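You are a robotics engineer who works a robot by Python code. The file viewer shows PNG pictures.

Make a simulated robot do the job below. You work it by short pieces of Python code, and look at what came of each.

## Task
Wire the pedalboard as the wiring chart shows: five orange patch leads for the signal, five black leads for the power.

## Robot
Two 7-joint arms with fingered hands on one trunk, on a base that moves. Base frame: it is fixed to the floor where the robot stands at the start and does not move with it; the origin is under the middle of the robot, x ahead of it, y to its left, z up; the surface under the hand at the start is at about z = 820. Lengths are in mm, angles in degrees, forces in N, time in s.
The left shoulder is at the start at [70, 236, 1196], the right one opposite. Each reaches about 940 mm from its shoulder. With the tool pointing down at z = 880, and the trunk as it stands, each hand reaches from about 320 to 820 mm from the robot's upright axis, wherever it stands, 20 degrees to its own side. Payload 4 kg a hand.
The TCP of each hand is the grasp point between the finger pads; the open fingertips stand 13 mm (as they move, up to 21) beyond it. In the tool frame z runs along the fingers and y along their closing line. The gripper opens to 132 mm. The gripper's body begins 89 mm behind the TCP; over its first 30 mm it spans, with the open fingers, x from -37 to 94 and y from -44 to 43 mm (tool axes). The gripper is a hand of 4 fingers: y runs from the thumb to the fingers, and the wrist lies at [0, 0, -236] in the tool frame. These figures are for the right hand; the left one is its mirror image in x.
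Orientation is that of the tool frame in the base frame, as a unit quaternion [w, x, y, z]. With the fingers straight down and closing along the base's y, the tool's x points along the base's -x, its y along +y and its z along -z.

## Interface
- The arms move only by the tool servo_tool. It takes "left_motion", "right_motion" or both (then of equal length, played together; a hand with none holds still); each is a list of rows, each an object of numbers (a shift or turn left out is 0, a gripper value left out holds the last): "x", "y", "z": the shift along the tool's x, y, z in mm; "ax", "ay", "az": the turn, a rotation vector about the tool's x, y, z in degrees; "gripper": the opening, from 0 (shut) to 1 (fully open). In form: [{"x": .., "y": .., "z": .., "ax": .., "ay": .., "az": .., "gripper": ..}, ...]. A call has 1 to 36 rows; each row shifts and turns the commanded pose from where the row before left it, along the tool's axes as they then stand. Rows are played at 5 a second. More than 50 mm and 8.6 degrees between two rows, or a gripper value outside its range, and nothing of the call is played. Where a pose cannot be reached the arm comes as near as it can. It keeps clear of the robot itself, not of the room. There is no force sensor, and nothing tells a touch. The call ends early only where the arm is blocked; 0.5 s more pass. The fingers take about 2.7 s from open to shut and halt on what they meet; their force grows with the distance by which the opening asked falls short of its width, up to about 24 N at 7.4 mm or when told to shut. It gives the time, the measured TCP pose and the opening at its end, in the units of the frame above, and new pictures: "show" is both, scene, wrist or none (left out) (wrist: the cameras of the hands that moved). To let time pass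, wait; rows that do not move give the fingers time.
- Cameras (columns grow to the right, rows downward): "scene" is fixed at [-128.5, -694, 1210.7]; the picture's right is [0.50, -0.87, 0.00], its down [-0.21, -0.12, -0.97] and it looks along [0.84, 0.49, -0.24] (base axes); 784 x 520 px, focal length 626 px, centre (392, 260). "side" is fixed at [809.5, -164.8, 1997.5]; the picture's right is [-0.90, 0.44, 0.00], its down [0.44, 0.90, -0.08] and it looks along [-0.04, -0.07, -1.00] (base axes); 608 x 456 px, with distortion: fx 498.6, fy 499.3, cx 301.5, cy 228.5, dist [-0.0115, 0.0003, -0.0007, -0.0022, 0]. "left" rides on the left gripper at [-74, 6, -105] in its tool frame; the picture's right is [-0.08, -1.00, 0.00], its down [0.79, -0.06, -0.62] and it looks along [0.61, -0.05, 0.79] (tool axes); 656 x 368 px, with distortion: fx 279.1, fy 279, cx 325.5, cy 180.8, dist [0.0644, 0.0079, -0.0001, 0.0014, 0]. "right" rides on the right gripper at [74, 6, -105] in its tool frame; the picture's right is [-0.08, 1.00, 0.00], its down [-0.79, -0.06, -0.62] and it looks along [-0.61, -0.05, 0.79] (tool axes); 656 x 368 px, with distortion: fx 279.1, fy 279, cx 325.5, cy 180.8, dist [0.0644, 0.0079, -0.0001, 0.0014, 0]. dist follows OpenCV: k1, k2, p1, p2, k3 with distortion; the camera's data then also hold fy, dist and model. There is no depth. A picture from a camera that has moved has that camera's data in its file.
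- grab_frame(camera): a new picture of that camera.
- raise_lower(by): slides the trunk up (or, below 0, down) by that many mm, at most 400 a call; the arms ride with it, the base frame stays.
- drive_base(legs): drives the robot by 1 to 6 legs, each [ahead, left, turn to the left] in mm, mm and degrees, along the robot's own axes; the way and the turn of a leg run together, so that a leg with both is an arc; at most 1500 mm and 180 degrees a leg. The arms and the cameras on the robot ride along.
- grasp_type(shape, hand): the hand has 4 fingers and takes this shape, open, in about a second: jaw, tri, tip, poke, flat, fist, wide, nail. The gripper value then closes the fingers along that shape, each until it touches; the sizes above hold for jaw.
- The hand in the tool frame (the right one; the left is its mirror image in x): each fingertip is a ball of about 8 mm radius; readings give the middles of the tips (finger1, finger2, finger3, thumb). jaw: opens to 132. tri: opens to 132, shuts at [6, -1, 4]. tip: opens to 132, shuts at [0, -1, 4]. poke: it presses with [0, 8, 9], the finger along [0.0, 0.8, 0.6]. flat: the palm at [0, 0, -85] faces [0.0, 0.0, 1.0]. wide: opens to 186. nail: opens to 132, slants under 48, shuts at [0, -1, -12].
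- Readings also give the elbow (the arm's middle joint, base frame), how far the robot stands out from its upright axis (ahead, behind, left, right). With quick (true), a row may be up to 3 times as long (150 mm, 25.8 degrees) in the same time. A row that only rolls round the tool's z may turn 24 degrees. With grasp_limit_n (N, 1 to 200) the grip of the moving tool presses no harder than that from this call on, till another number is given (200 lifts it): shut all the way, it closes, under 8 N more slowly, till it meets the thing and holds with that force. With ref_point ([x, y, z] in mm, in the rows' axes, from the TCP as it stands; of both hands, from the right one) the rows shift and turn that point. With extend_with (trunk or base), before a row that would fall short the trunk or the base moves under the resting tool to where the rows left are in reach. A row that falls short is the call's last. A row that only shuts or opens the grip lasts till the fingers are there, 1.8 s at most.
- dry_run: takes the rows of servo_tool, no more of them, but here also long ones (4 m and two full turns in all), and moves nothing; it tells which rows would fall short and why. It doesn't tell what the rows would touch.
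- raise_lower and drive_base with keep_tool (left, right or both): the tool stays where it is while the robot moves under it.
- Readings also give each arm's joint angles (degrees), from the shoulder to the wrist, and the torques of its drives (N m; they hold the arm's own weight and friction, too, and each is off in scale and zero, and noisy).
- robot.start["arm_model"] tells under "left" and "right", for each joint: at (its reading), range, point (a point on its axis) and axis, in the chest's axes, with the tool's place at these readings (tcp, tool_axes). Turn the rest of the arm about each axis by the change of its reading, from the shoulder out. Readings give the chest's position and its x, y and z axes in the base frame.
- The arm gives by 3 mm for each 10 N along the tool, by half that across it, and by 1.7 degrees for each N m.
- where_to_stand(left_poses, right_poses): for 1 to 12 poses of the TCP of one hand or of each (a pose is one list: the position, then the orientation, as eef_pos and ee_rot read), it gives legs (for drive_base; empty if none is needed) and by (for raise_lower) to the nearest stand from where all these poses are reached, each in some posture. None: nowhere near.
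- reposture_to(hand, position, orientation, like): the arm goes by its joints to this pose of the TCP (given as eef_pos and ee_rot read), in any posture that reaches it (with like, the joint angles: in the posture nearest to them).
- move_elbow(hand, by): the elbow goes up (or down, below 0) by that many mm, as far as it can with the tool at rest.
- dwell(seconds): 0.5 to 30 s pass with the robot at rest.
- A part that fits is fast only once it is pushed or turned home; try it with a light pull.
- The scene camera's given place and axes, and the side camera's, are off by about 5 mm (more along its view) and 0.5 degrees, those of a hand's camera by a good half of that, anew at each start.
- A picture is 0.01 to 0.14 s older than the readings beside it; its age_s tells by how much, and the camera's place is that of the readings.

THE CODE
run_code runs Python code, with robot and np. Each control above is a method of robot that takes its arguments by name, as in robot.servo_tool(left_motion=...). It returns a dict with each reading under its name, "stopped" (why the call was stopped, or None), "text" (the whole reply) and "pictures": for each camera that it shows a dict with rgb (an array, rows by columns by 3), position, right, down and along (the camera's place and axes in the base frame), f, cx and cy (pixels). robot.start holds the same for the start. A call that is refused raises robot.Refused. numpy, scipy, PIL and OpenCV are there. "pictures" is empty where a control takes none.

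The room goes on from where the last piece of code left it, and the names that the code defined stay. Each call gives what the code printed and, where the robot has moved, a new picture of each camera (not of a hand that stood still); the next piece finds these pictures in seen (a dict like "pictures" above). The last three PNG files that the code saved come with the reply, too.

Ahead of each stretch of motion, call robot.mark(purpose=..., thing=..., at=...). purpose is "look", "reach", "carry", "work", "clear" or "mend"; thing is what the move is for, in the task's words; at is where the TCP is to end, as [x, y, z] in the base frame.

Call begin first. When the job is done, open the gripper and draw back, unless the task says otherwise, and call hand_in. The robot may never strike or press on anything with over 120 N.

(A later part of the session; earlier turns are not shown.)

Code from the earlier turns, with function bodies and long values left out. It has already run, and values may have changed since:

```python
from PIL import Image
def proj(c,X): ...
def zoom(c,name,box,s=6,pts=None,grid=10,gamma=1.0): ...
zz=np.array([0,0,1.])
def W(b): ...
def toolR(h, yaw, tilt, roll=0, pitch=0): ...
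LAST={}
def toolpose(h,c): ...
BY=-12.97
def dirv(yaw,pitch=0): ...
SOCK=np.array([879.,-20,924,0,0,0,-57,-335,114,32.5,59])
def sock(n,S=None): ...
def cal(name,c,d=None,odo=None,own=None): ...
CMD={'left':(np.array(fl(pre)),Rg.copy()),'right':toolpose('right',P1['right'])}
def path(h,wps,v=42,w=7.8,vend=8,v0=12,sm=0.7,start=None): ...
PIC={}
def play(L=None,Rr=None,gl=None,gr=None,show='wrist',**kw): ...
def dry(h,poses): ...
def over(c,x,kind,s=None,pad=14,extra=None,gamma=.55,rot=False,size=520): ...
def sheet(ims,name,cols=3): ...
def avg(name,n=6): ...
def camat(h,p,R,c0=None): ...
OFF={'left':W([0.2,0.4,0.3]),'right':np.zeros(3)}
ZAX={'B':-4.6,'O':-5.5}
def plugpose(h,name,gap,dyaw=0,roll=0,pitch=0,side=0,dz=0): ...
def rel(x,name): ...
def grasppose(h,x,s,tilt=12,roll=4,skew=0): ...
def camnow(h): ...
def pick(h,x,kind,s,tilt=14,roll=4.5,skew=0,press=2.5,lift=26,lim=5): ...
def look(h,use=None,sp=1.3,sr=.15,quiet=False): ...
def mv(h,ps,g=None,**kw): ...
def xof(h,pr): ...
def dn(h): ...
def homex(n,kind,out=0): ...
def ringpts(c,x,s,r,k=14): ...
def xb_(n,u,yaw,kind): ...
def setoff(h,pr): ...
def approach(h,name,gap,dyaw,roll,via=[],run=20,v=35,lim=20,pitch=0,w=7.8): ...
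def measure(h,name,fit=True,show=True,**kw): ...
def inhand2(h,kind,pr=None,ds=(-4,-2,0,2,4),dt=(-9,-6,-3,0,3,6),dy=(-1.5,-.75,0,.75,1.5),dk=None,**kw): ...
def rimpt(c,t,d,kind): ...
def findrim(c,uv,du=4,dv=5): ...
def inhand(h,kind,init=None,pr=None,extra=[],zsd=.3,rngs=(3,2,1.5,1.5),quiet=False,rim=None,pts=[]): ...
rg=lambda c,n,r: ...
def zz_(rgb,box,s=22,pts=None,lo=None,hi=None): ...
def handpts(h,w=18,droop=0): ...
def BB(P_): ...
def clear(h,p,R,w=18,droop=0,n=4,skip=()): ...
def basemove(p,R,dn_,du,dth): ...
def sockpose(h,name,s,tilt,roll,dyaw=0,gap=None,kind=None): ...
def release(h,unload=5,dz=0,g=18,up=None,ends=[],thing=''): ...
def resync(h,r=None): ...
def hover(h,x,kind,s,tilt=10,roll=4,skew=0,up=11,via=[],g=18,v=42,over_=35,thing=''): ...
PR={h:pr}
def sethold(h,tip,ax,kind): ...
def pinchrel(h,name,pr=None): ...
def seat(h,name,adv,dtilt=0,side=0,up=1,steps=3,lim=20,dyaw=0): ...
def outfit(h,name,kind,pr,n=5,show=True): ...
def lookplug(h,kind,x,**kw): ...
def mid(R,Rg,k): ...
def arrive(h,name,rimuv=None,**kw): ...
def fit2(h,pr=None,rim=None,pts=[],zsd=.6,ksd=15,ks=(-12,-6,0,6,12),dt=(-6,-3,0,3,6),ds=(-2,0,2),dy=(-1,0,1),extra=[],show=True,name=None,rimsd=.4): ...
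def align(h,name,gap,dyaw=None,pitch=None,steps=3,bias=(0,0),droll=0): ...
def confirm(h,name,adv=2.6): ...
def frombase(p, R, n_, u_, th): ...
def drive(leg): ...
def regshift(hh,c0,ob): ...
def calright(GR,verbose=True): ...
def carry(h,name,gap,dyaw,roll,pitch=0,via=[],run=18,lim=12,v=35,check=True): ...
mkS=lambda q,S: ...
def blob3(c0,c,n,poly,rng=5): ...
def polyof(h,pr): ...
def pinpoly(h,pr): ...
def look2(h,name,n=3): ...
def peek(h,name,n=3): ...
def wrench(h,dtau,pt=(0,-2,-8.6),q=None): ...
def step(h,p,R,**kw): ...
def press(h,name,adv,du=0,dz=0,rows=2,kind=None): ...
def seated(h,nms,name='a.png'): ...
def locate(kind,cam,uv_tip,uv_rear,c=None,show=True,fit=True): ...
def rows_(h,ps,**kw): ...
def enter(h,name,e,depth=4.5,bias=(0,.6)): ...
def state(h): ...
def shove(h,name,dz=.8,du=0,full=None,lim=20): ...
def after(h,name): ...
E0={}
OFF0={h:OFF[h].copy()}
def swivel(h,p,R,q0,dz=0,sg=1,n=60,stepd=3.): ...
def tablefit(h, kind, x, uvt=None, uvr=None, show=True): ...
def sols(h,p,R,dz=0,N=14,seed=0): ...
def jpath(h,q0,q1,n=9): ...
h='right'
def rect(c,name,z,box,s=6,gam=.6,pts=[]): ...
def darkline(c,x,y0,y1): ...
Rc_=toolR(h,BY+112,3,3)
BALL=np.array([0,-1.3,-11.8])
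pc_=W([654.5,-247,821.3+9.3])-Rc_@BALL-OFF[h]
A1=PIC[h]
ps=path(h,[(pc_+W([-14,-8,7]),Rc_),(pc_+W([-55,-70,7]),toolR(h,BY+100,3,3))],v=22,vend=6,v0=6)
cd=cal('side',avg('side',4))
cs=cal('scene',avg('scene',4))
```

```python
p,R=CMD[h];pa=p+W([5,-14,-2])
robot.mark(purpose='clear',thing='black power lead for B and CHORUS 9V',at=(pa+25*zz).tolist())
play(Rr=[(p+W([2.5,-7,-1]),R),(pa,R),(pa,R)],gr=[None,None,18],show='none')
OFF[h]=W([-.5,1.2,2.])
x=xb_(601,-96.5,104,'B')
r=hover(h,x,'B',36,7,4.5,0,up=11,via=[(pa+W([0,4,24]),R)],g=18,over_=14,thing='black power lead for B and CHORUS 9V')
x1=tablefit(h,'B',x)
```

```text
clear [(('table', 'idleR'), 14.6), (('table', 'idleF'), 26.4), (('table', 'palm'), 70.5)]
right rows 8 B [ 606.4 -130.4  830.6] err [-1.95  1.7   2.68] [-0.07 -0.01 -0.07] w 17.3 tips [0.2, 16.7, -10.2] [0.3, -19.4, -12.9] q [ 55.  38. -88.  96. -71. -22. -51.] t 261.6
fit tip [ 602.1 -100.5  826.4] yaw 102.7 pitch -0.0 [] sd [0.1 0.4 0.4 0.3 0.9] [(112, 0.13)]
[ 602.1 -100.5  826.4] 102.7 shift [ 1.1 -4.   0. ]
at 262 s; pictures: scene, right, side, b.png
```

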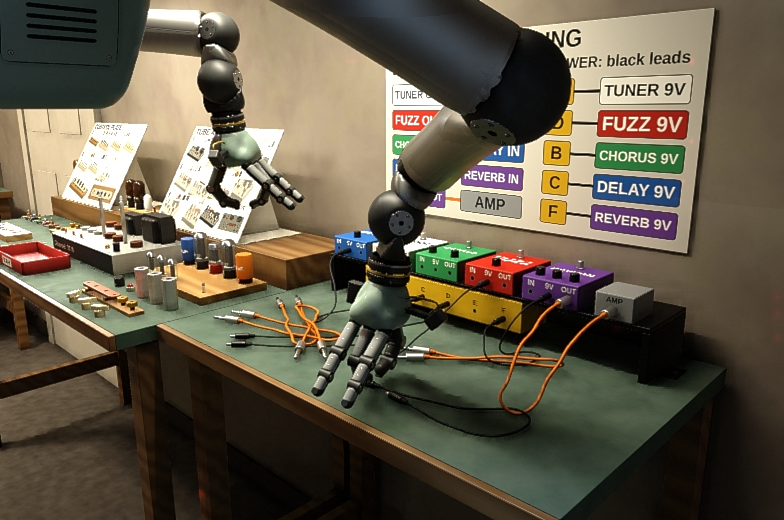

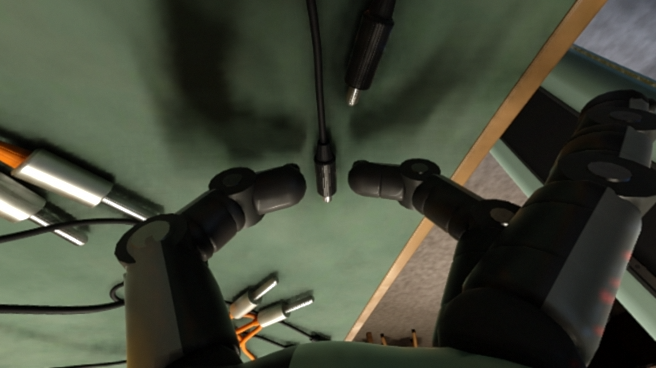

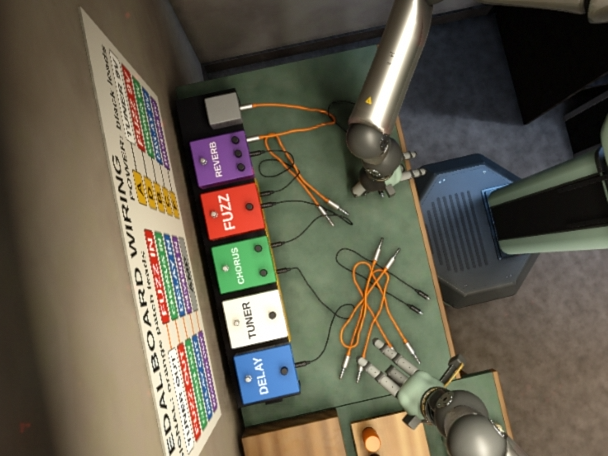

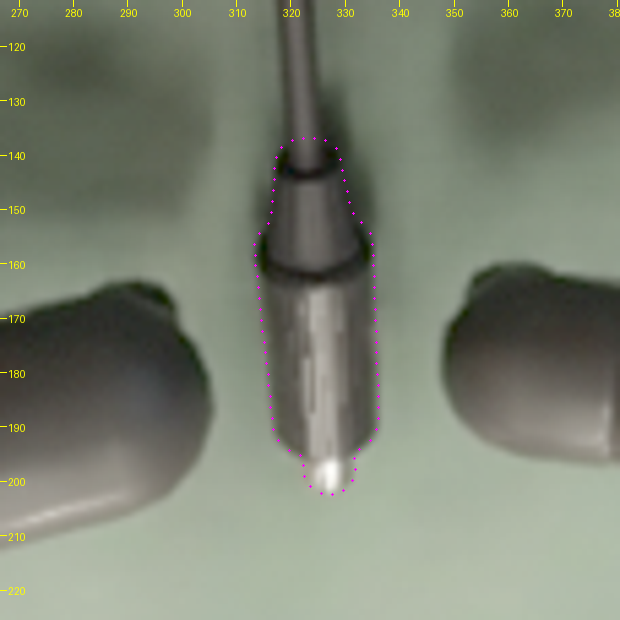

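```python
zr=(LAST[h+'_eef_pos'][2]+toolpose(h,PIC[h])[0][2])/2;OFF[h][2]=zr-CMD[h][0][2];print(OFF[h])
robot.mark(purpose='reach',thing='black power lead for B and CHORUS 9V',at=grasppose(h,x1,35.5,9,4.5)[0].tolist())
tp,Rg,A1,A2=pick(h,x1,'B',35.3,9,4.5,0,press=2.3,lim=12)
robot.mark(purpose='carry',thing='black power lead to B',at=(tp+30*zz).tolist())
r=mv(h,[(tp+k*zz+W([0,k*.3,0]),Rg) for k in(5,13,22,30)])
sheet([zoom(a,None,[285,135,365,245],5,gamma=.45) for a in(A1,A2,PIC[h])],'a.png')
```

```text
[-0.21791484  1.28160568  2.70856774]
right rows 4 B [ 608.2 -134.4  818.9] err [-0.33  1.    4.83] [-0.07  0.12 -0.1 ] w 17.6 tips [0.2, 16.7, -10.2] [0.2, -17.5, -12.4] q [ 53.  38. -88.  94. -68. -20. -54.] t 262.7
[20.65, 2.29, 5.49, 2.46, 0.05, 0.15, 0.01]
right rows 1 B [ 607.6 -134.2  818.7] err [-0.85  1.19  4.65] [-0.16  0.01  0.03] w 6.0 tips [-0.3, 9.2, -12.2] [-0.7, -13.7, -14.6] q [ 53.  38. -88.  94. -68. -20. -54.] t 264.0
right rows 4 B [ 607.3 -126.5  849.2] err [-1.18 -0.08  5.15] [-0.13  0.14  0.02] w 3.2 tips [0.1, 9.1, -11.1] [0.4, -11.6, -13.0] q [ 55.  39. -86.  99. -72. -19. -49.] t 265.3
at 265 s; pictures: scene, right, side, a.png
```

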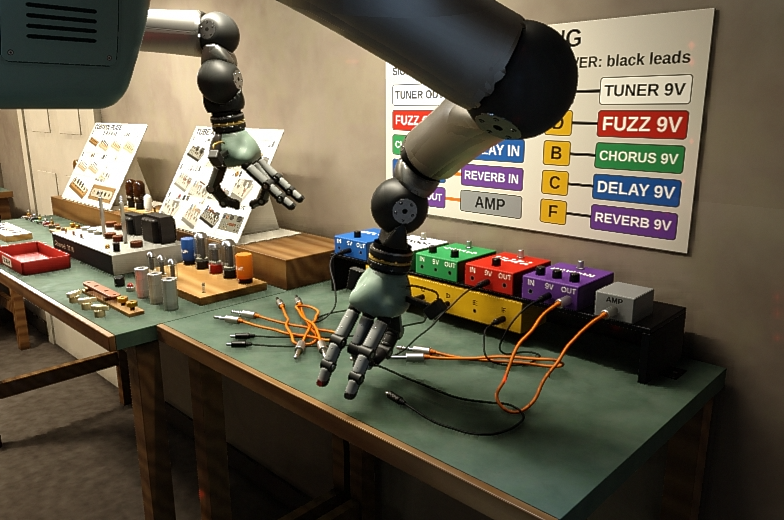

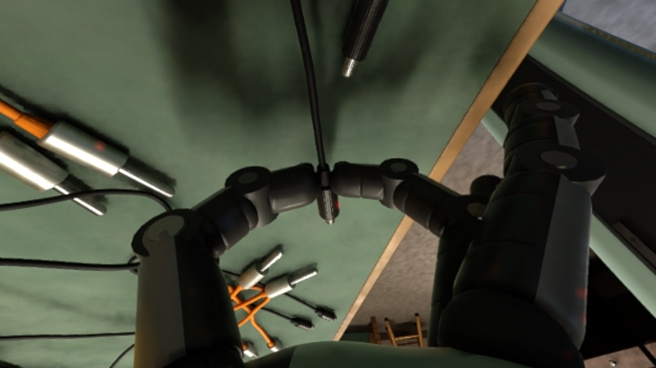

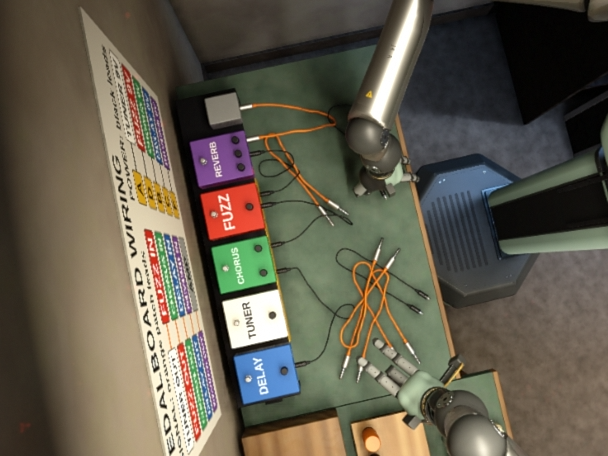

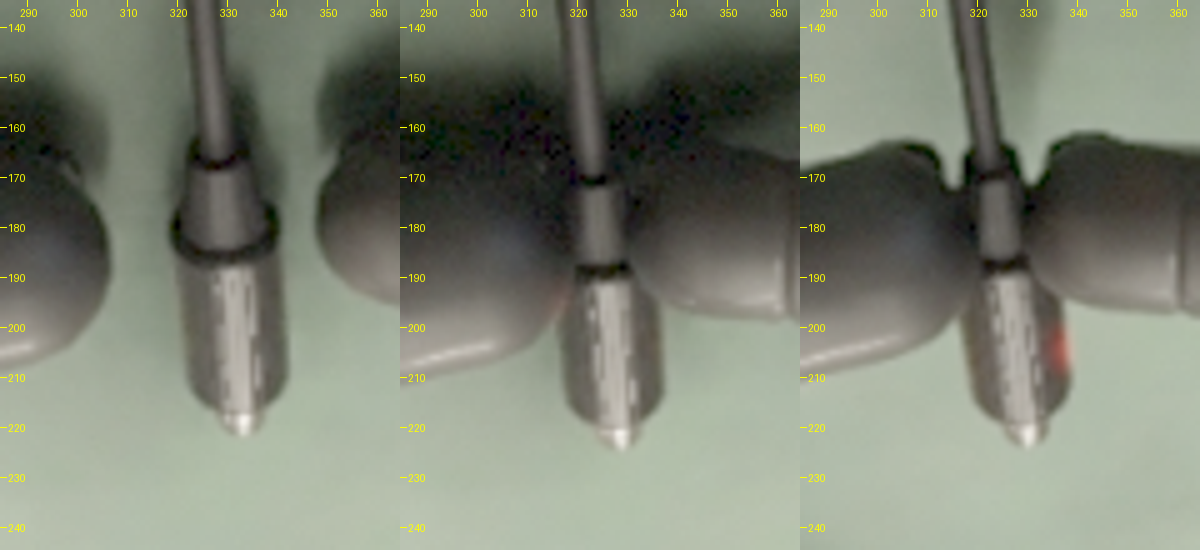

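```python
sethold(h,[-35,-0.5,-3.2],[-1.5,-7.2],'B')
p,R=CMD[h];robot.mark(purpose='carry',thing='black power lead to B',at=W([620,50,885]).tolist())
r=play(Rr=path(h,[(p+W([-12,28,34]),toolR(h,BY+92,9,4.5))],vend=14),show='none')
r=drive([0,40,15]);print(LAST['right_joint angles'],LAST['right_gripper_width'])
```

```text
left [ 598.  445. 1021.]
right [608.  48. 882.]
None base [197.5  62.2   0. ] 14.97 268.2
[59.4, 38.3, -88.2, 106.6, -73.0, -19.3, -29.5] 3.4
at 268 s; pictures: scene, right, left, side
```

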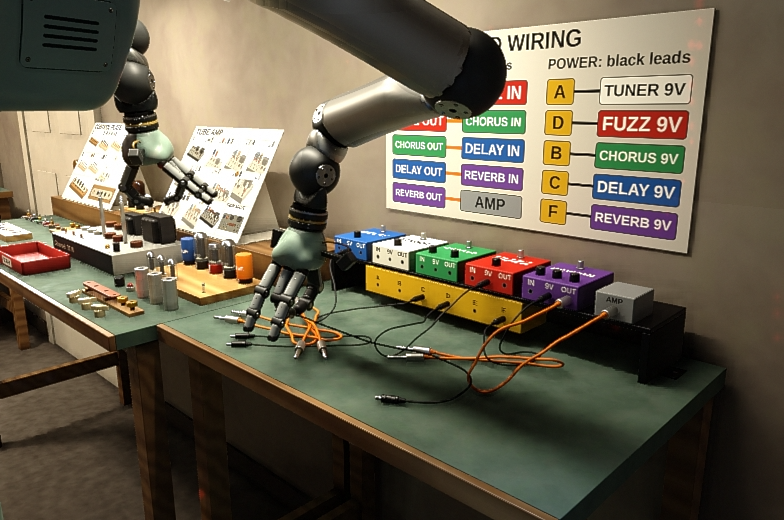

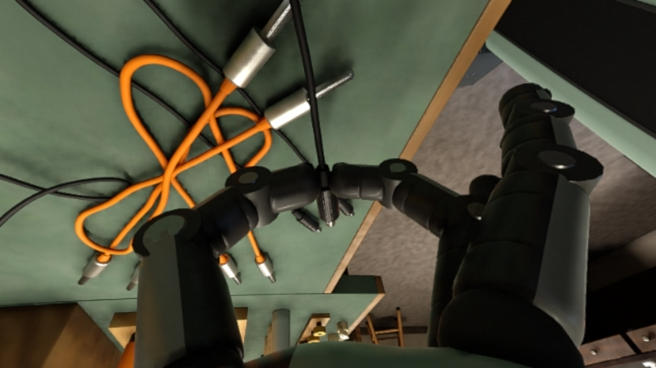

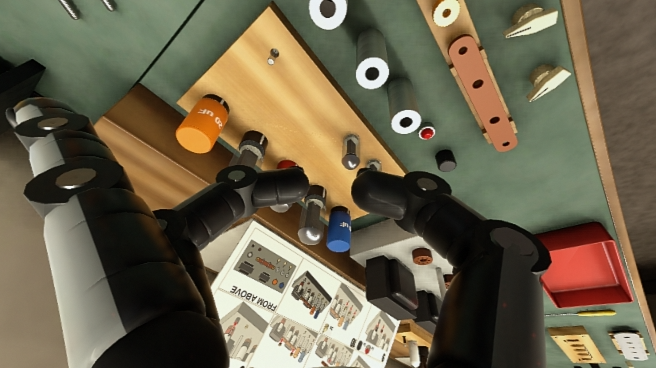

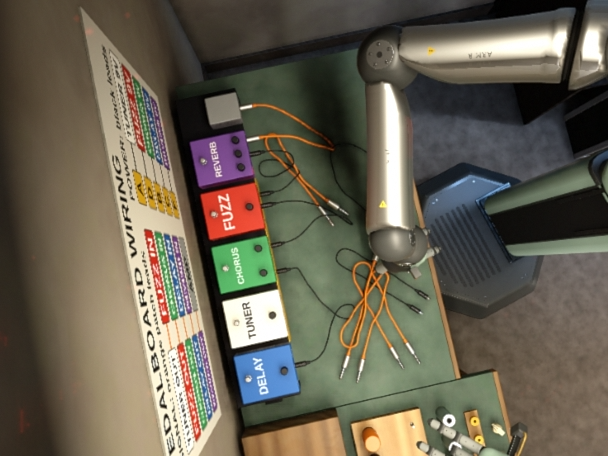

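```python
pt=W([600,225,905]);Rt=toolR(h,BY+88,9,4.5)
ps=path(h,[(pt,Rt)],v=22,vend=8);r=dry(h,ps)
if 'every row' in r['text']:
    robot.mark(purpose='carry',thing='black power lead to B',at=pt.tolist());r=mv(h,ps)
```

```text
dry 10 every row is in reach
right fingertips at the last pose, as now bent (base frame): [[550.0, 83.0, 906.0], [628.0, 84.0, 917.0], [564.0, 127.0, 912.0], [648.0, 78.0, 917.0]]
right rows 10 B [599.9 223.5 904.2] err [-0.08 -1.45 -0.82] [-0.02 -0.03  0.08] w 2.2 tips [0.2, 7.5, -10.7] [0.4, -11.6, -13.0] q [ 69.  12. -95.  91. -71. -17.   3.] t 271.3
at 271 s; pictures: scene, right, side
```

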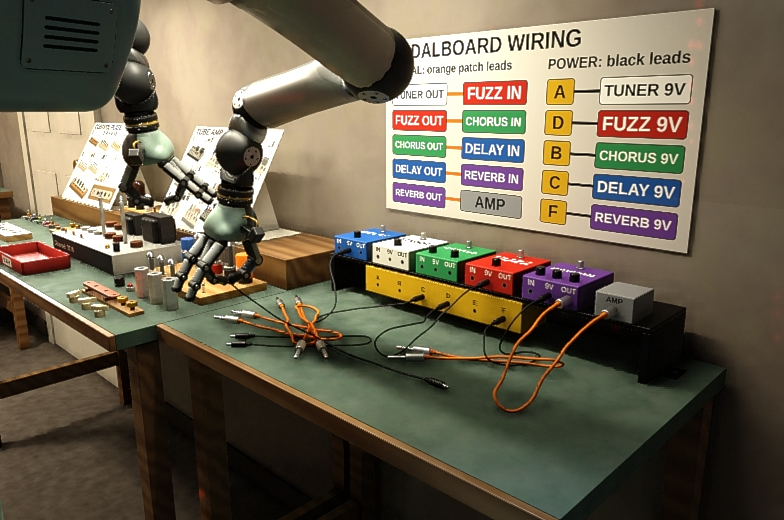

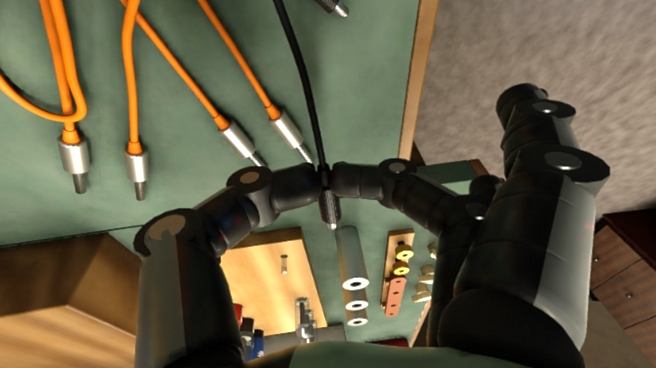

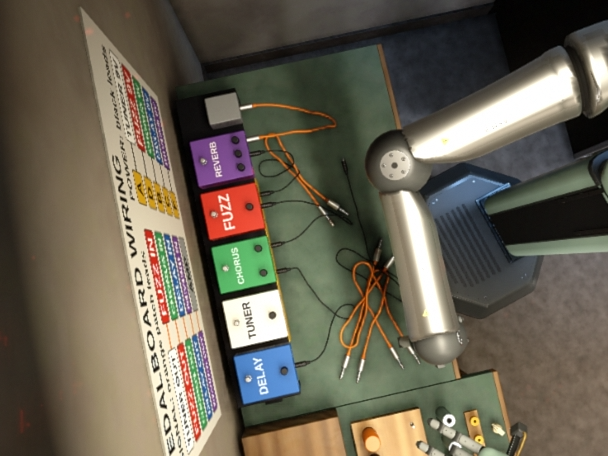

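```python
name='B';PIC[h]=avg(h,4);PR[h]=(CMD[h][0]+OFF[h],CMD[h][1]);sethold(h,[-37,-0.5,-5.5],[-2,-7.2],'B')
ZAX['B']=-7.1
c=camat(h,*PR[h]);x=xof(h,PR[h]);uv=proj(c,rimpt(c,x[:3],dirv(x[3],x[4]),'B'))[0];rim,st=findrim(c,uv);print(uv,rim,st)
zoom(c,None,[290,155,365,245],7,gamma=.45).save('b.png')
x=fit2(h,rim=rim,ks=(-3,0,3),dt=(-4,-2,0,2,4),ds=(-1,0,1),dy=(0,),zsd=.4)
```

```text
[325.78174742 189.17011268] [327.         191.58096357] 29.12062578501216
fit tip [602.4 262.4 915. ] yaw 88.9 pitch 4.5 [] sd [0.2 0.5 0.4 0.7 0.5] [(68, 0.16)]
 in hand: tip [-38.6  -0.3  -4. ] s 38.7 axis [-1.2 -7.1] tilt 4.5 skew 1.3 priors [-0.   0.3  0.1  0.1]
at 271 s; pictures: b.png, a.png
```

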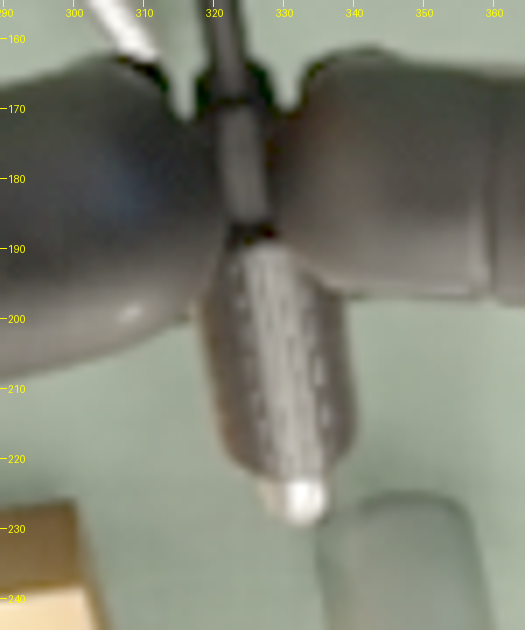

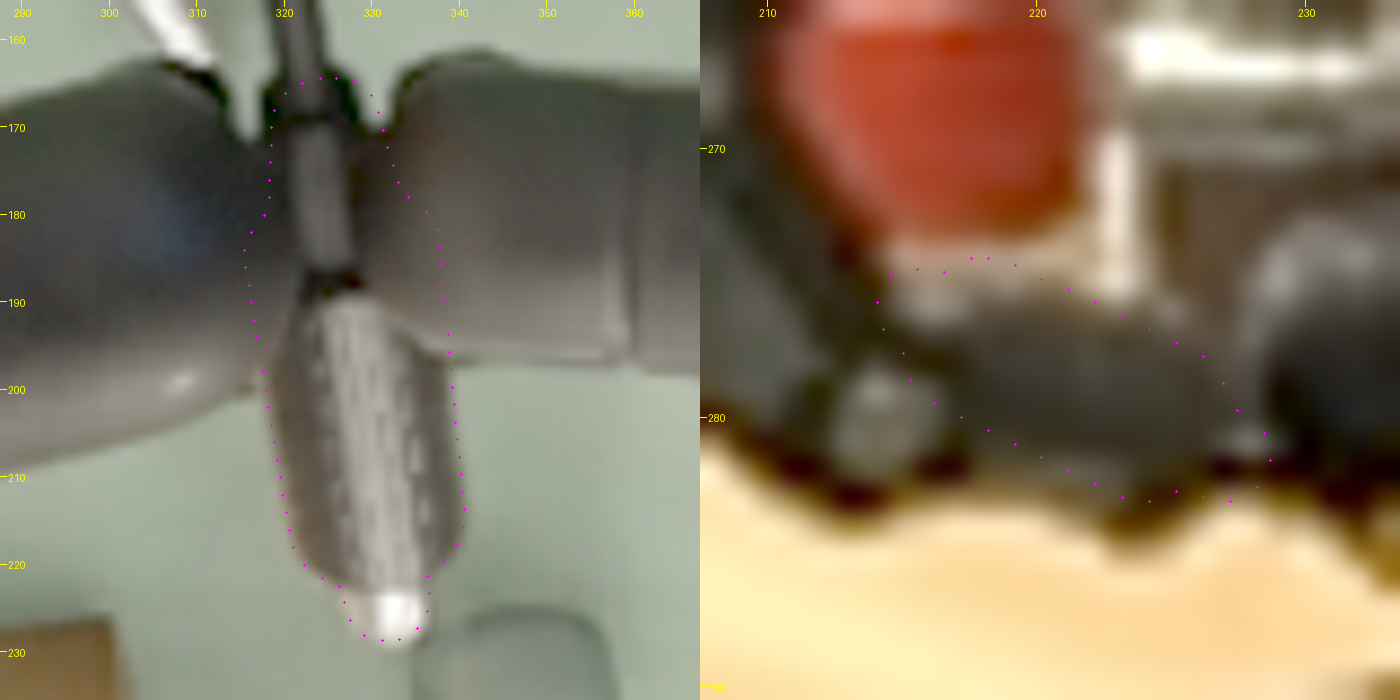

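```python
x=fit2(h,rim=(326,189.4),ks=(0,),dt=(-2,0,2),ds=(-2,-1,0),dy=(0,),zsd=.5,show=False)
OFF[h]=W([0,1.,0.])
robot.mark(purpose='carry',thing='black power lead to B',at=plugpose(h,name,14,3,4,7)[0].tolist())
r=carry(h,name,14,3,4,7,via=[(660,160,975,.35),(745,85,935,.85)])
if r: pr,x=arrive(h,name)
```

```text
fit tip [602.5 261.  916. ] yaw 88.7 pitch 6.3 [] sd [0.2 0.5 0.4 0.7 0.5] [(69, 0.18)]
 in hand: tip [-37.3  -0.3  -5.3] s 37.4 axis [-1.1 -7.1] tilt 2.8 skew 1.2 priors [0.  0.3 0.1 0.1]
 clearance at home [(('knobs', 'box'), -0.1), (('supply', 'idleF'), 0.7), (('pedals', 'palm'), 1.5), (('deck', 'idleF'), 2.2)]
right rows 16 B [835.4  71.7 852.9] err [-0.35 -2.3   0.2 ] [ 0.18 -0.06  0.07] w 1.2 tips [-0.1, 6.7, -11.6] [0.3, -12.2, -12.2] q [ 70.  24. -98.  68. -58. -17.  54.] t 274.9
 reg d [-2.06 -1.01  2.24] [ 0.12 -0.04 -0.  ] res [('DELAY_OUT', 0.1), ('B', 0.1)]
 rim [327.4 189.5] [330.  191.2] 7
 gap,side,up [16.06 -1.06  2.26] yaw 3.0 pitch 7.0
at 275 s; pictures: scene, right, side, a.png
```

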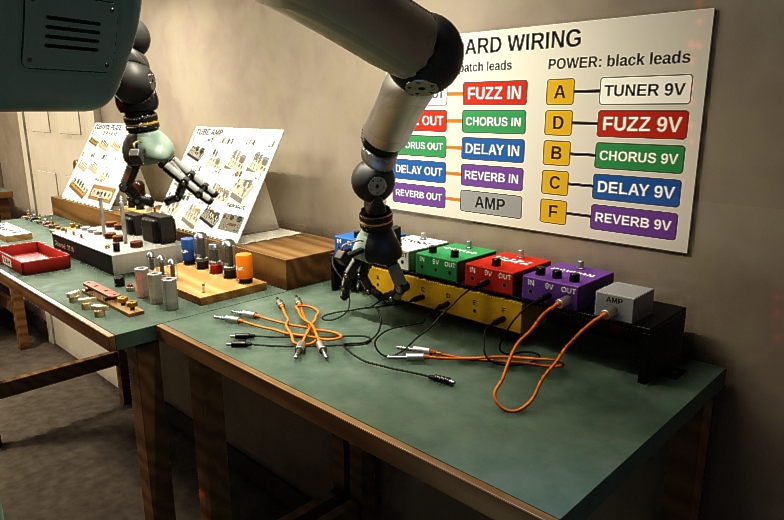

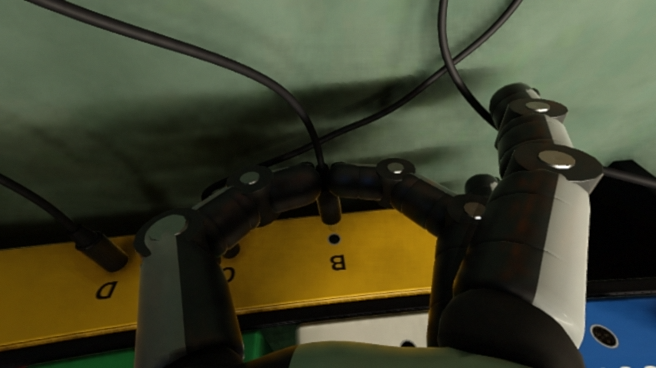

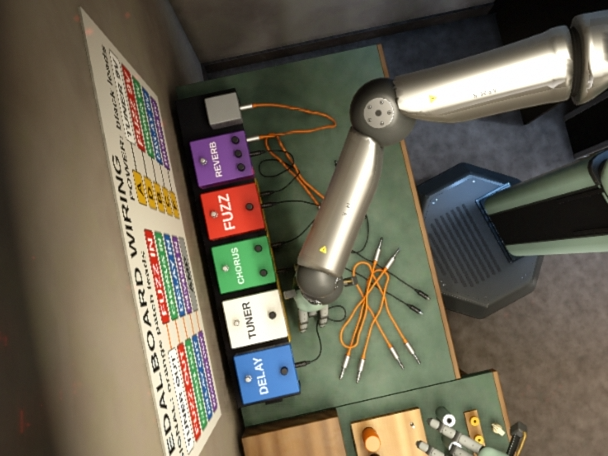

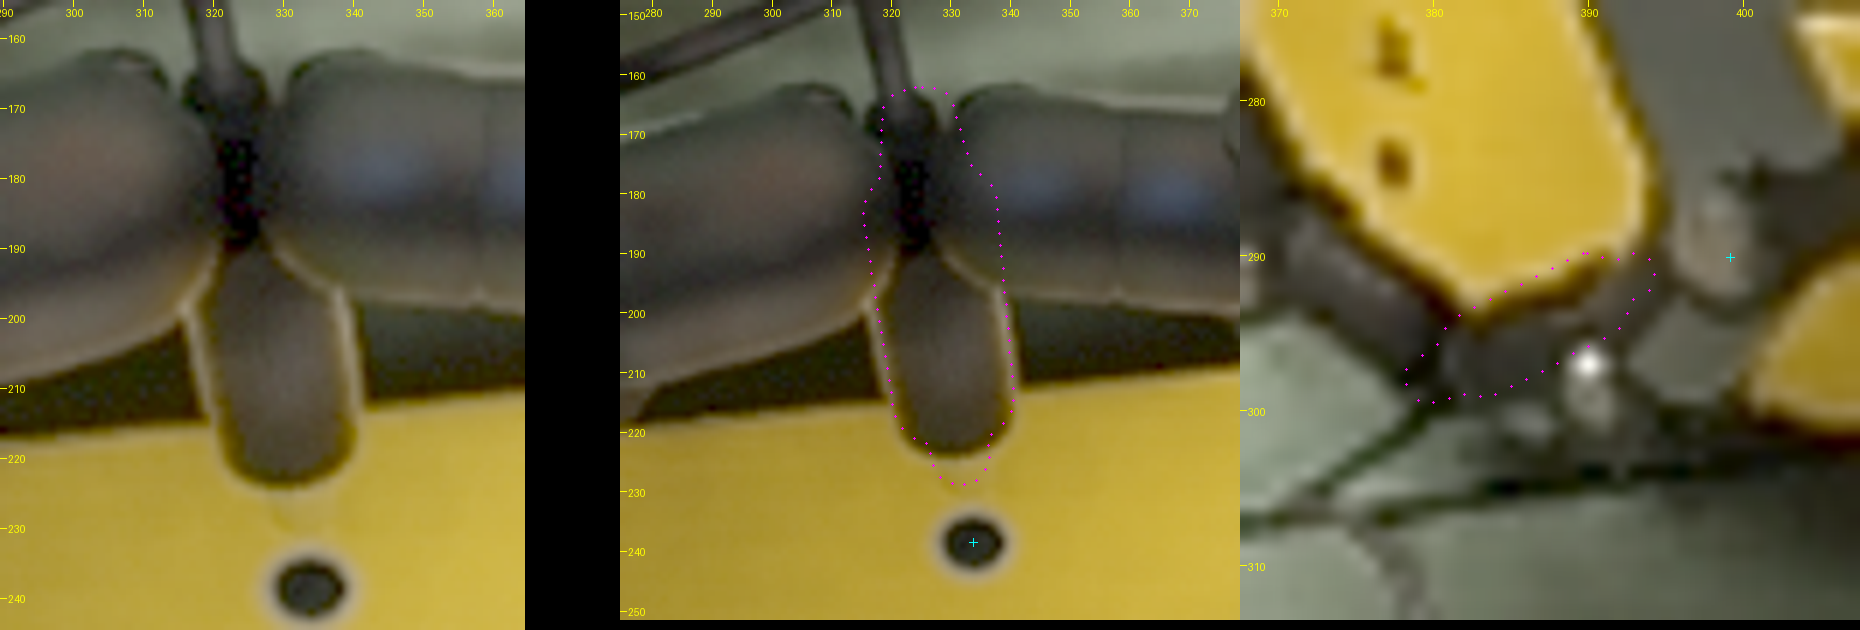

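```python
x=fit2(h,rim=(326,190.3),ks=(0,),dt=(-2,-1,0,1),ds=(-1,0,1),dy=(0,-.5),zsd=.4,name=name)
for pt_ in(7,9,11): ps,cl=align(h,name,3.5,3,pt_,4)
pr,ob=look(h);print([(o[0],o[3]) for o in ob])
```

```text
fit tip [869.7  74.3 868. ] yaw 6.4 pitch 9.7 [] sd [0.5 0.2 0.4 0.8 0.7] [(67, 0.21)]
 in hand: tip [-37.7   0.3  -6.8] s 37.9 axis [-3.3 -7.1] tilt 0.4 skew 5.5 priors [ 0.1 -0.4  0.4  0. ]
 gap,side,up [15.94 -0.49  3.9 ] yaw 7.2 pitch 9.7
 clearance at home [(('supply', 'idleF'), -6.6), (('deck', 'idleF'), -4.1), (('pedals', 'idleF'), -2.2), (('knobs', 'box'), -1.9)]
 clearance at home [(('supply', 'idleF'), -6.9), (('deck', 'idleF'), -3.0), (('knobs', 'box'), -1.5), (('pedals', 'idleF'), -0.7)]
 clearance at home [(('supply', 'idleF'), -7.1), (('deck', 'idleF'), -1.8), (('pedals', 'idleF'), 0.8), (('knobs', 'box'), 1.1)]
 reg d [-0.16 -0.03  0.13] [ 0.08  0.02 -0.04] res [('DELAY_OUT', 0.1), ('B', 0.1)]
[('DELAY_OUT', 0.15497188758888916), ('B', 0.07314712282169115)]
at 275 s; pictures: a.png
```

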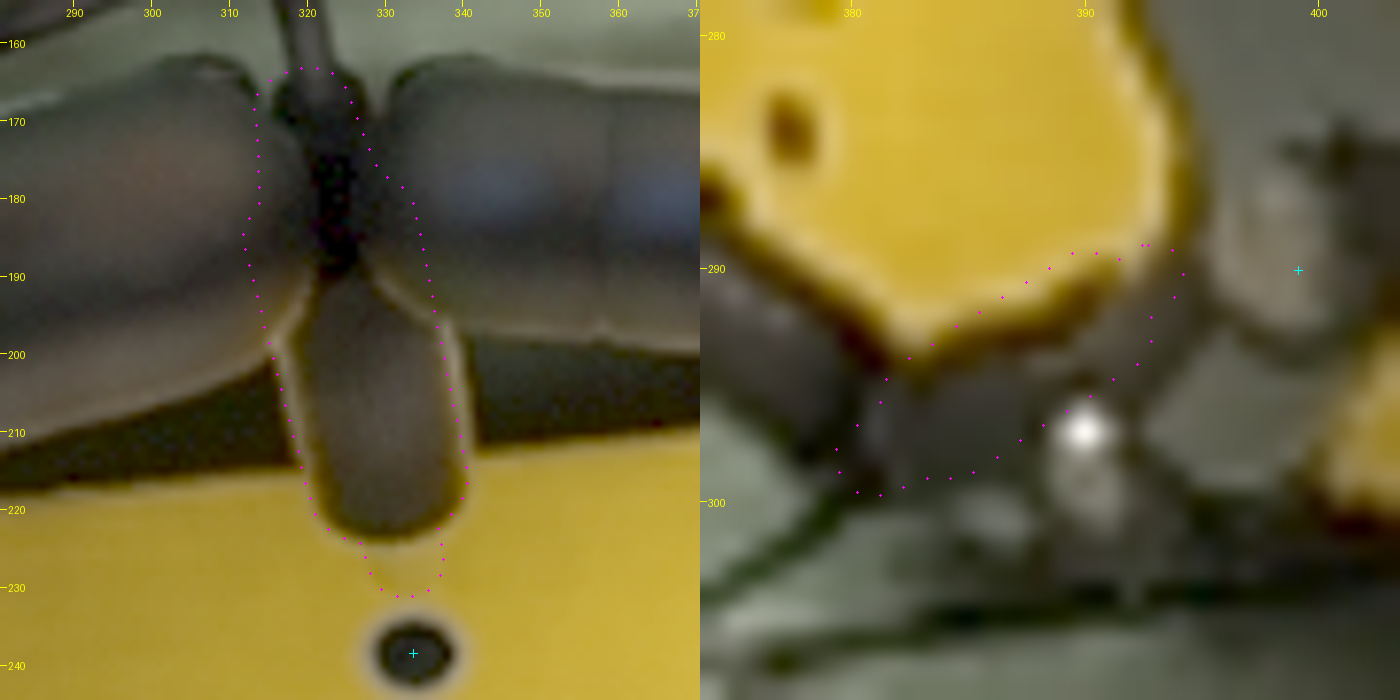

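```python
sethold(h,[-38.3,0.05,-6.2],[-2.2,-6.8],'B');x=xof(h,PR[h]);c=camat(h,*PR[h]);cc=cal('scene',avg('scene',4))
print(rel(x,name).round(2),x[3]-BY-SOCK[3],x[4])
sheet([over(c,x,'B',size=700,extra=proj(c,sock(name)),gamma=.45,pad=8),over(cc,x,'B',size=700,pad=6)],'a.png')
for dy_,pt_ in((5,9),(6,9),(6,11),(7,11)): ps,cl=align(h,name,3.5,dy_,pt_,4)
```

```text
[15.27 -0.73  3.37] 5.0685345458968944 9.079447295800854
 clearance at home [(('knobs', 'box'), -0.9), (('supply', 'idleF'), -0.6), (('pedals', 'palm'), 2.2), (('deck', 'idleF'), 2.7)]
 clearance at home [(('knobs', 'box'), -1.1), (('supply', 'idleF'), 0.7), (('pedals', 'palm'), 1.5), (('deck', 'idleF'), 3.8)]
 clearance at home [(('supply', 'idleF'), 0.5), (('knobs', 'box'), 1.3), (('pedals', 'palm'), 4.1), (('C', 'thumb'), 4.7)]
 clearance at home [(('knobs', 'box'), 1.0), (('supply', 'idleF'), 1.8), (('pedals', 'palm'), 3.4), (('C', 'thumb'), 4.2)]
at 275 s; pictures: a.png
```

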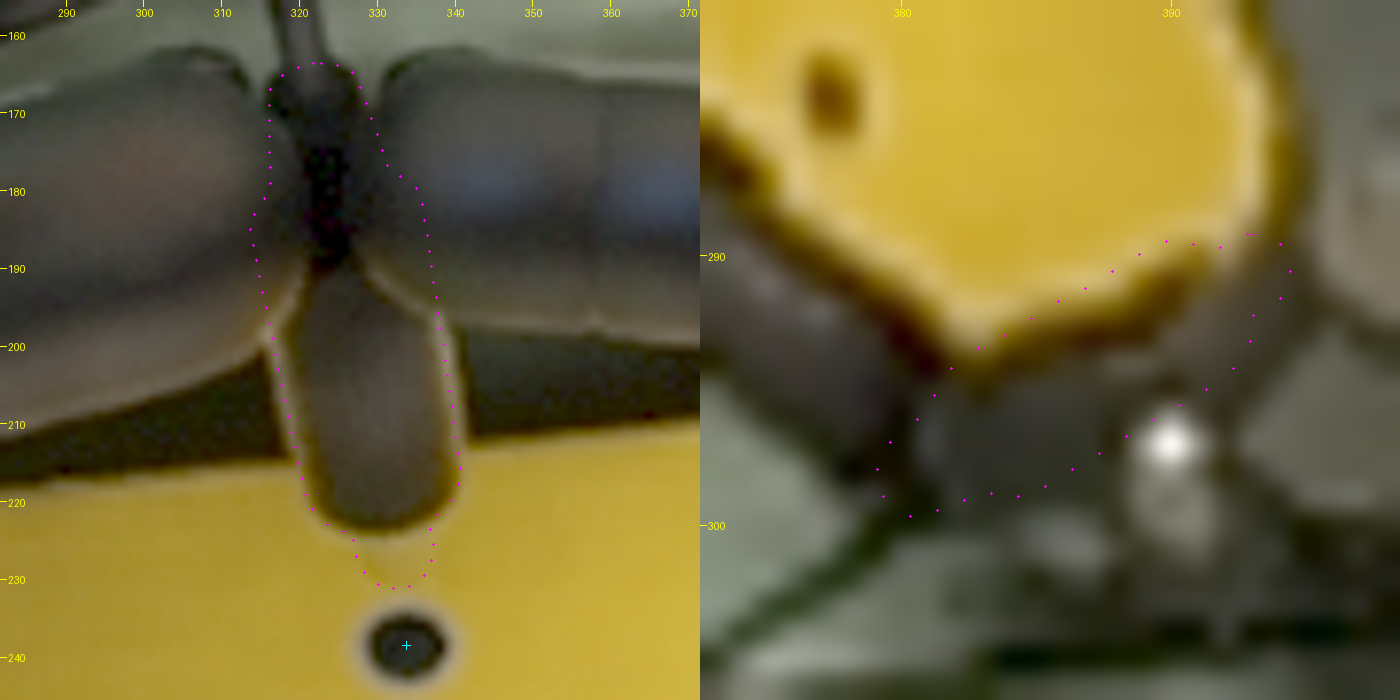

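```python
ps,cl=align(h,name,3.5,5.5,10,4)
robot.mark(purpose='carry',thing='black power lead to B',at=ps[-1][0].tolist())
r=mv(h,ps)
pr,x,e=peek(h,name)
```

```text
clearance at home [(('supply', 'idleF'), -0.1), (('knobs', 'box'), 0.1), (('pedals', 'palm'), 3.2), (('deck', 'idleF'), 3.8)]
right rows 4 B [846.6  71.8 850.5] err [-1.18 -2.47  1.83] [ 0.03  0.18 -0.3 ] w 1.1 tips [-0.1, 6.7, -11.6] [0.3, -12.2, -12.2] q [ 70.  23. -99.  65. -57. -16.  52.] t 276.0
 no sockets seen
 target (array([-0.5,  0.2]), 0.07159175137006582, 28, 0.99)
 reg d [-0.06  0.28 -0.08] [-0.  0.  0.] res [('B', 0.0), ('B', 0.0), ('B', 0.0)]
 gap,side,up [ 3.56  0.31 -0.1 ] yaw 5.5 pitch 9.9 pinch [41.2 -3.3 -6.7] [32.73, 1.03, 7.12, 0.7, 0.28, 0.06, 0.02]
at 276 s; pictures: scene, right, side, a.png
```

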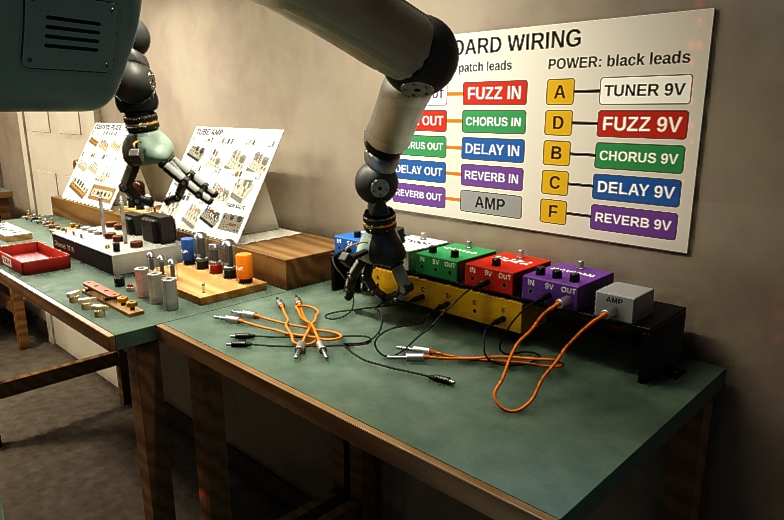

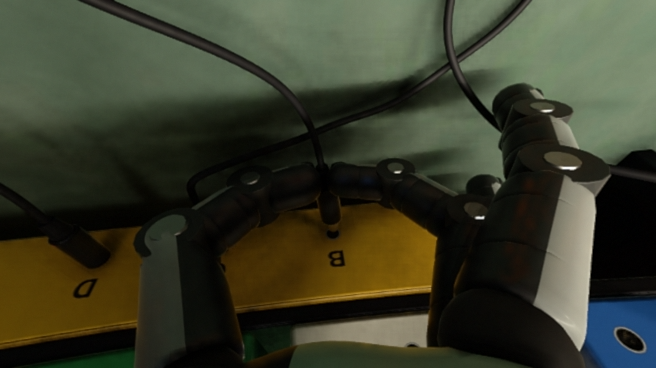

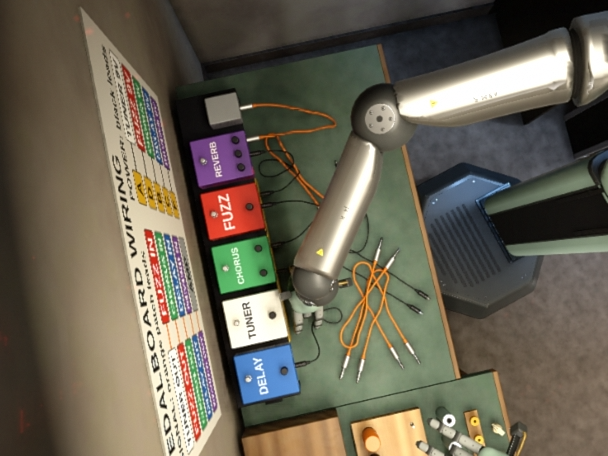

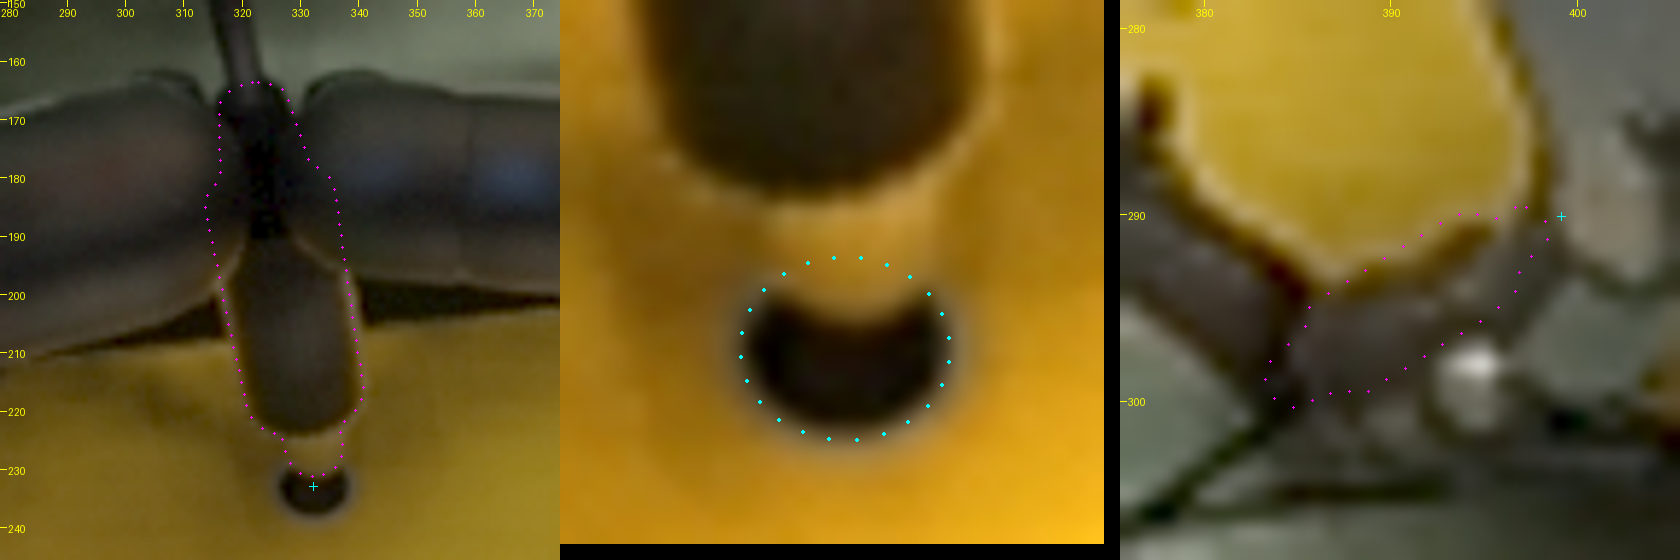

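```python
OFF0[h]=OFF[h].copy();d=enter(h,name,e,depth=3.2,bias=(0,.7))
PIC[h]=avg(h,3);c=camnow(h);zoom(c,None,[290,170,375,260],7,gamma=.5).save('a.png')
```

```text
depth 1.5 lag 1.7 lat [0.2 1.2] F [3.8 0.3 0.9] 277.1
at 277 s; pictures: scene, right, side, a.png
```

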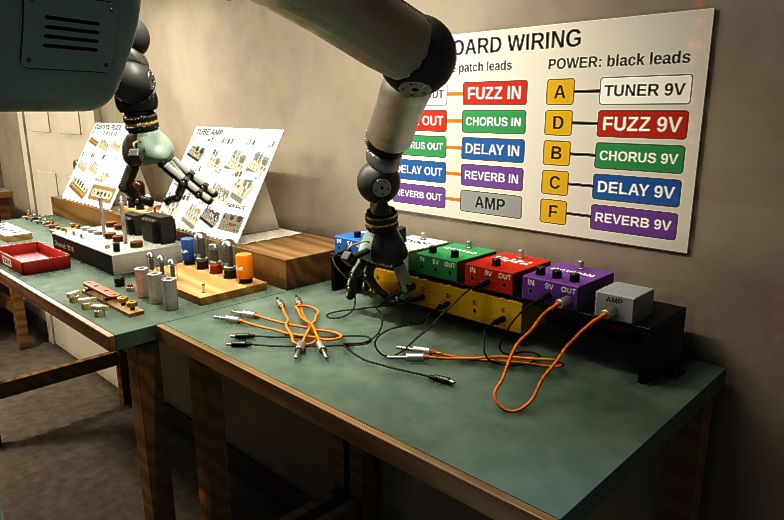

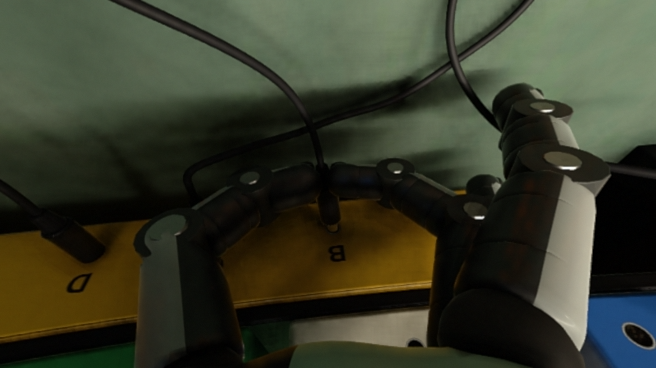

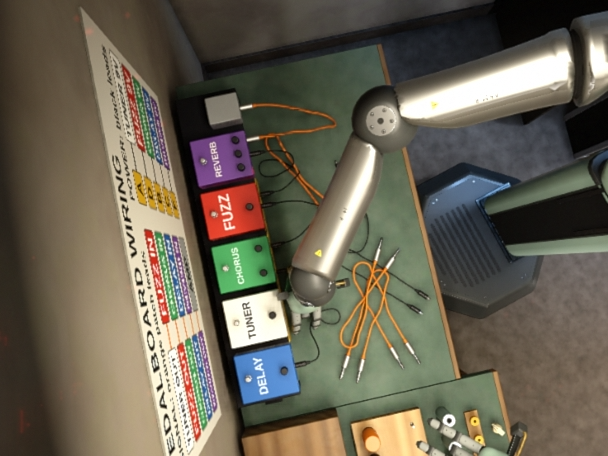

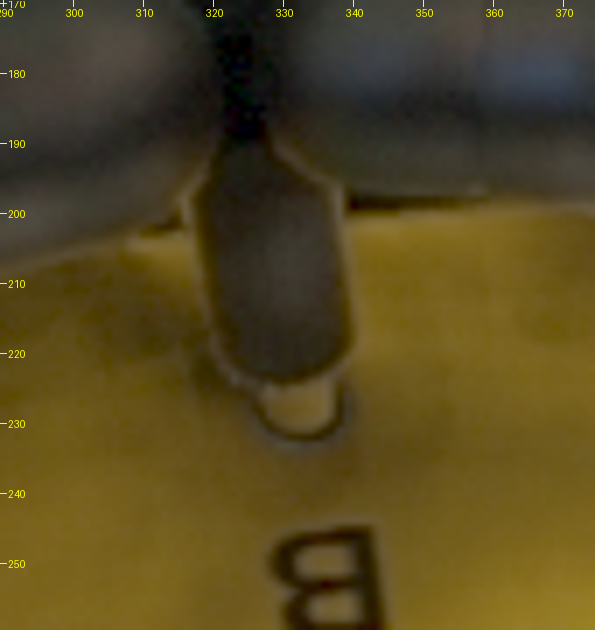

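```python
def upd(h):
    q=np.array(LAST[h+'_eef_pos']);OFF[h]=OFF0[h]+(q-E0[h][0])-(CMD[h][0]-E0[h][2]);PR[h]=(CMD[h][0]+OFF[h],CMD[h][1])
upd(h);print(pinchrel(h,name))
pr=seat(h,name,3.5,1.5,side=-1,up=1.3,steps=4);state(h);upd(h)
PIC[h]=avg(h,3);c=camnow(h);zoom(c,None,[290,160,375,260],7,gamma=.5).save('a.png')
```

```text
[36.10289715 -3.0231251  -5.53245308]
right rows 4 B [851.9  73.4 854.7] err [-6.31 -2.47 -1.63] [0.05 0.51 0.23] w 0.1 tips [-0.1, 7.1, -9.9] [0.4, -11.6, -10.9] q [ 70.  23. -98.  65. -57. -17.  52.] t 278.2
 reg d [-2.2  -1.32 -2.56] [ 0.   -0.01  0.06] res [('DELAY_OUT', 0.1), ('TUNER_9V', 0.1)]
 pinch [36.1  -3.02 -5.53] -> [34.79 -2.35 -1.26] [41.97, 1.43, 9.21, -1.15, 2.07, -1.51, -0.01] [(('supply', 'idleF'), 6.2), (('deck', 'idleF'), 10.0)]
  depth 2.0 lag 4.8 lat [1.1 5.4] F [7.8 0.8 5.9] 278.2
at 278 s; pictures: scene, right, side, a.png
```

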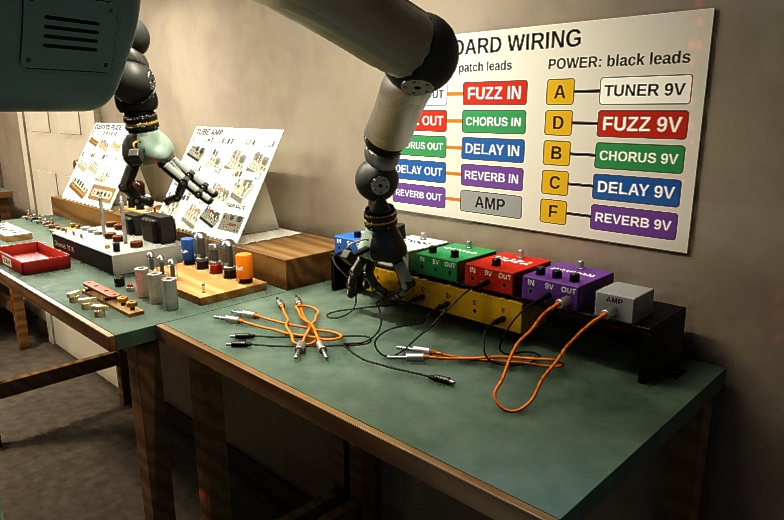

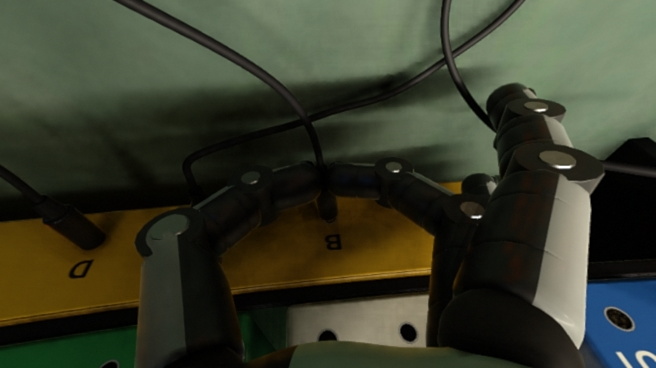

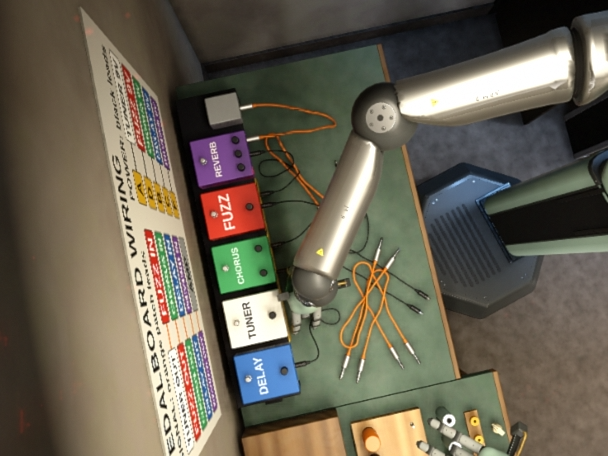

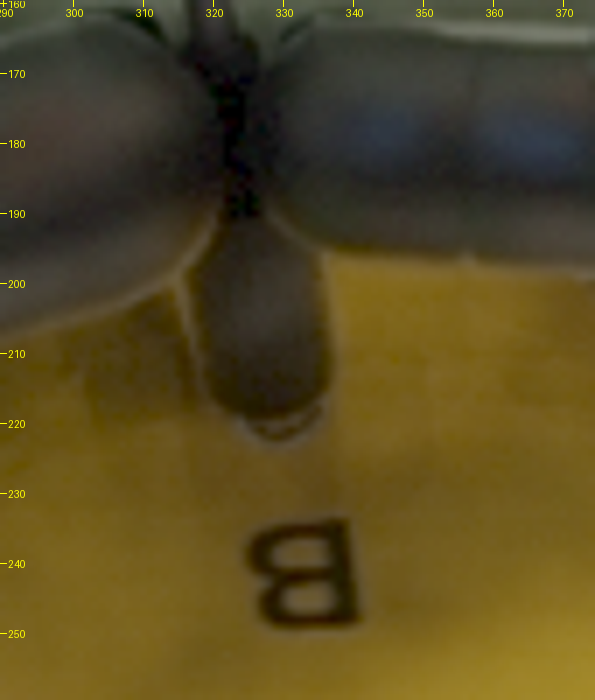

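```python
ok=shove(h,name,dz=1.2,du=.7,full=8.3);print(ok)
pr=after(h,name)
```

```text
depth 2.0 lag 4.8 lat [1.1 5.4] F [7.8 0.8 5.9] 278.2
  depth 8.0 lag 7.8 lat [1.7 8.1] F [14.   0.4  7.4] 278.9
  depth 8.2 lag 10.1 lat [2.2 7.8] F [19.2 -0.1  9.7] 279.6
  at the stop
True
 reg d [-0.32  0.84 -0.94] [-0.13  0.    0.03] res [('DELAY_OUT', 0.1), ('TUNER_9V', 0.1)]
 pinch [29.9 -0.1  0.1]
at 280 s; pictures: scene, right, side, a.png
```

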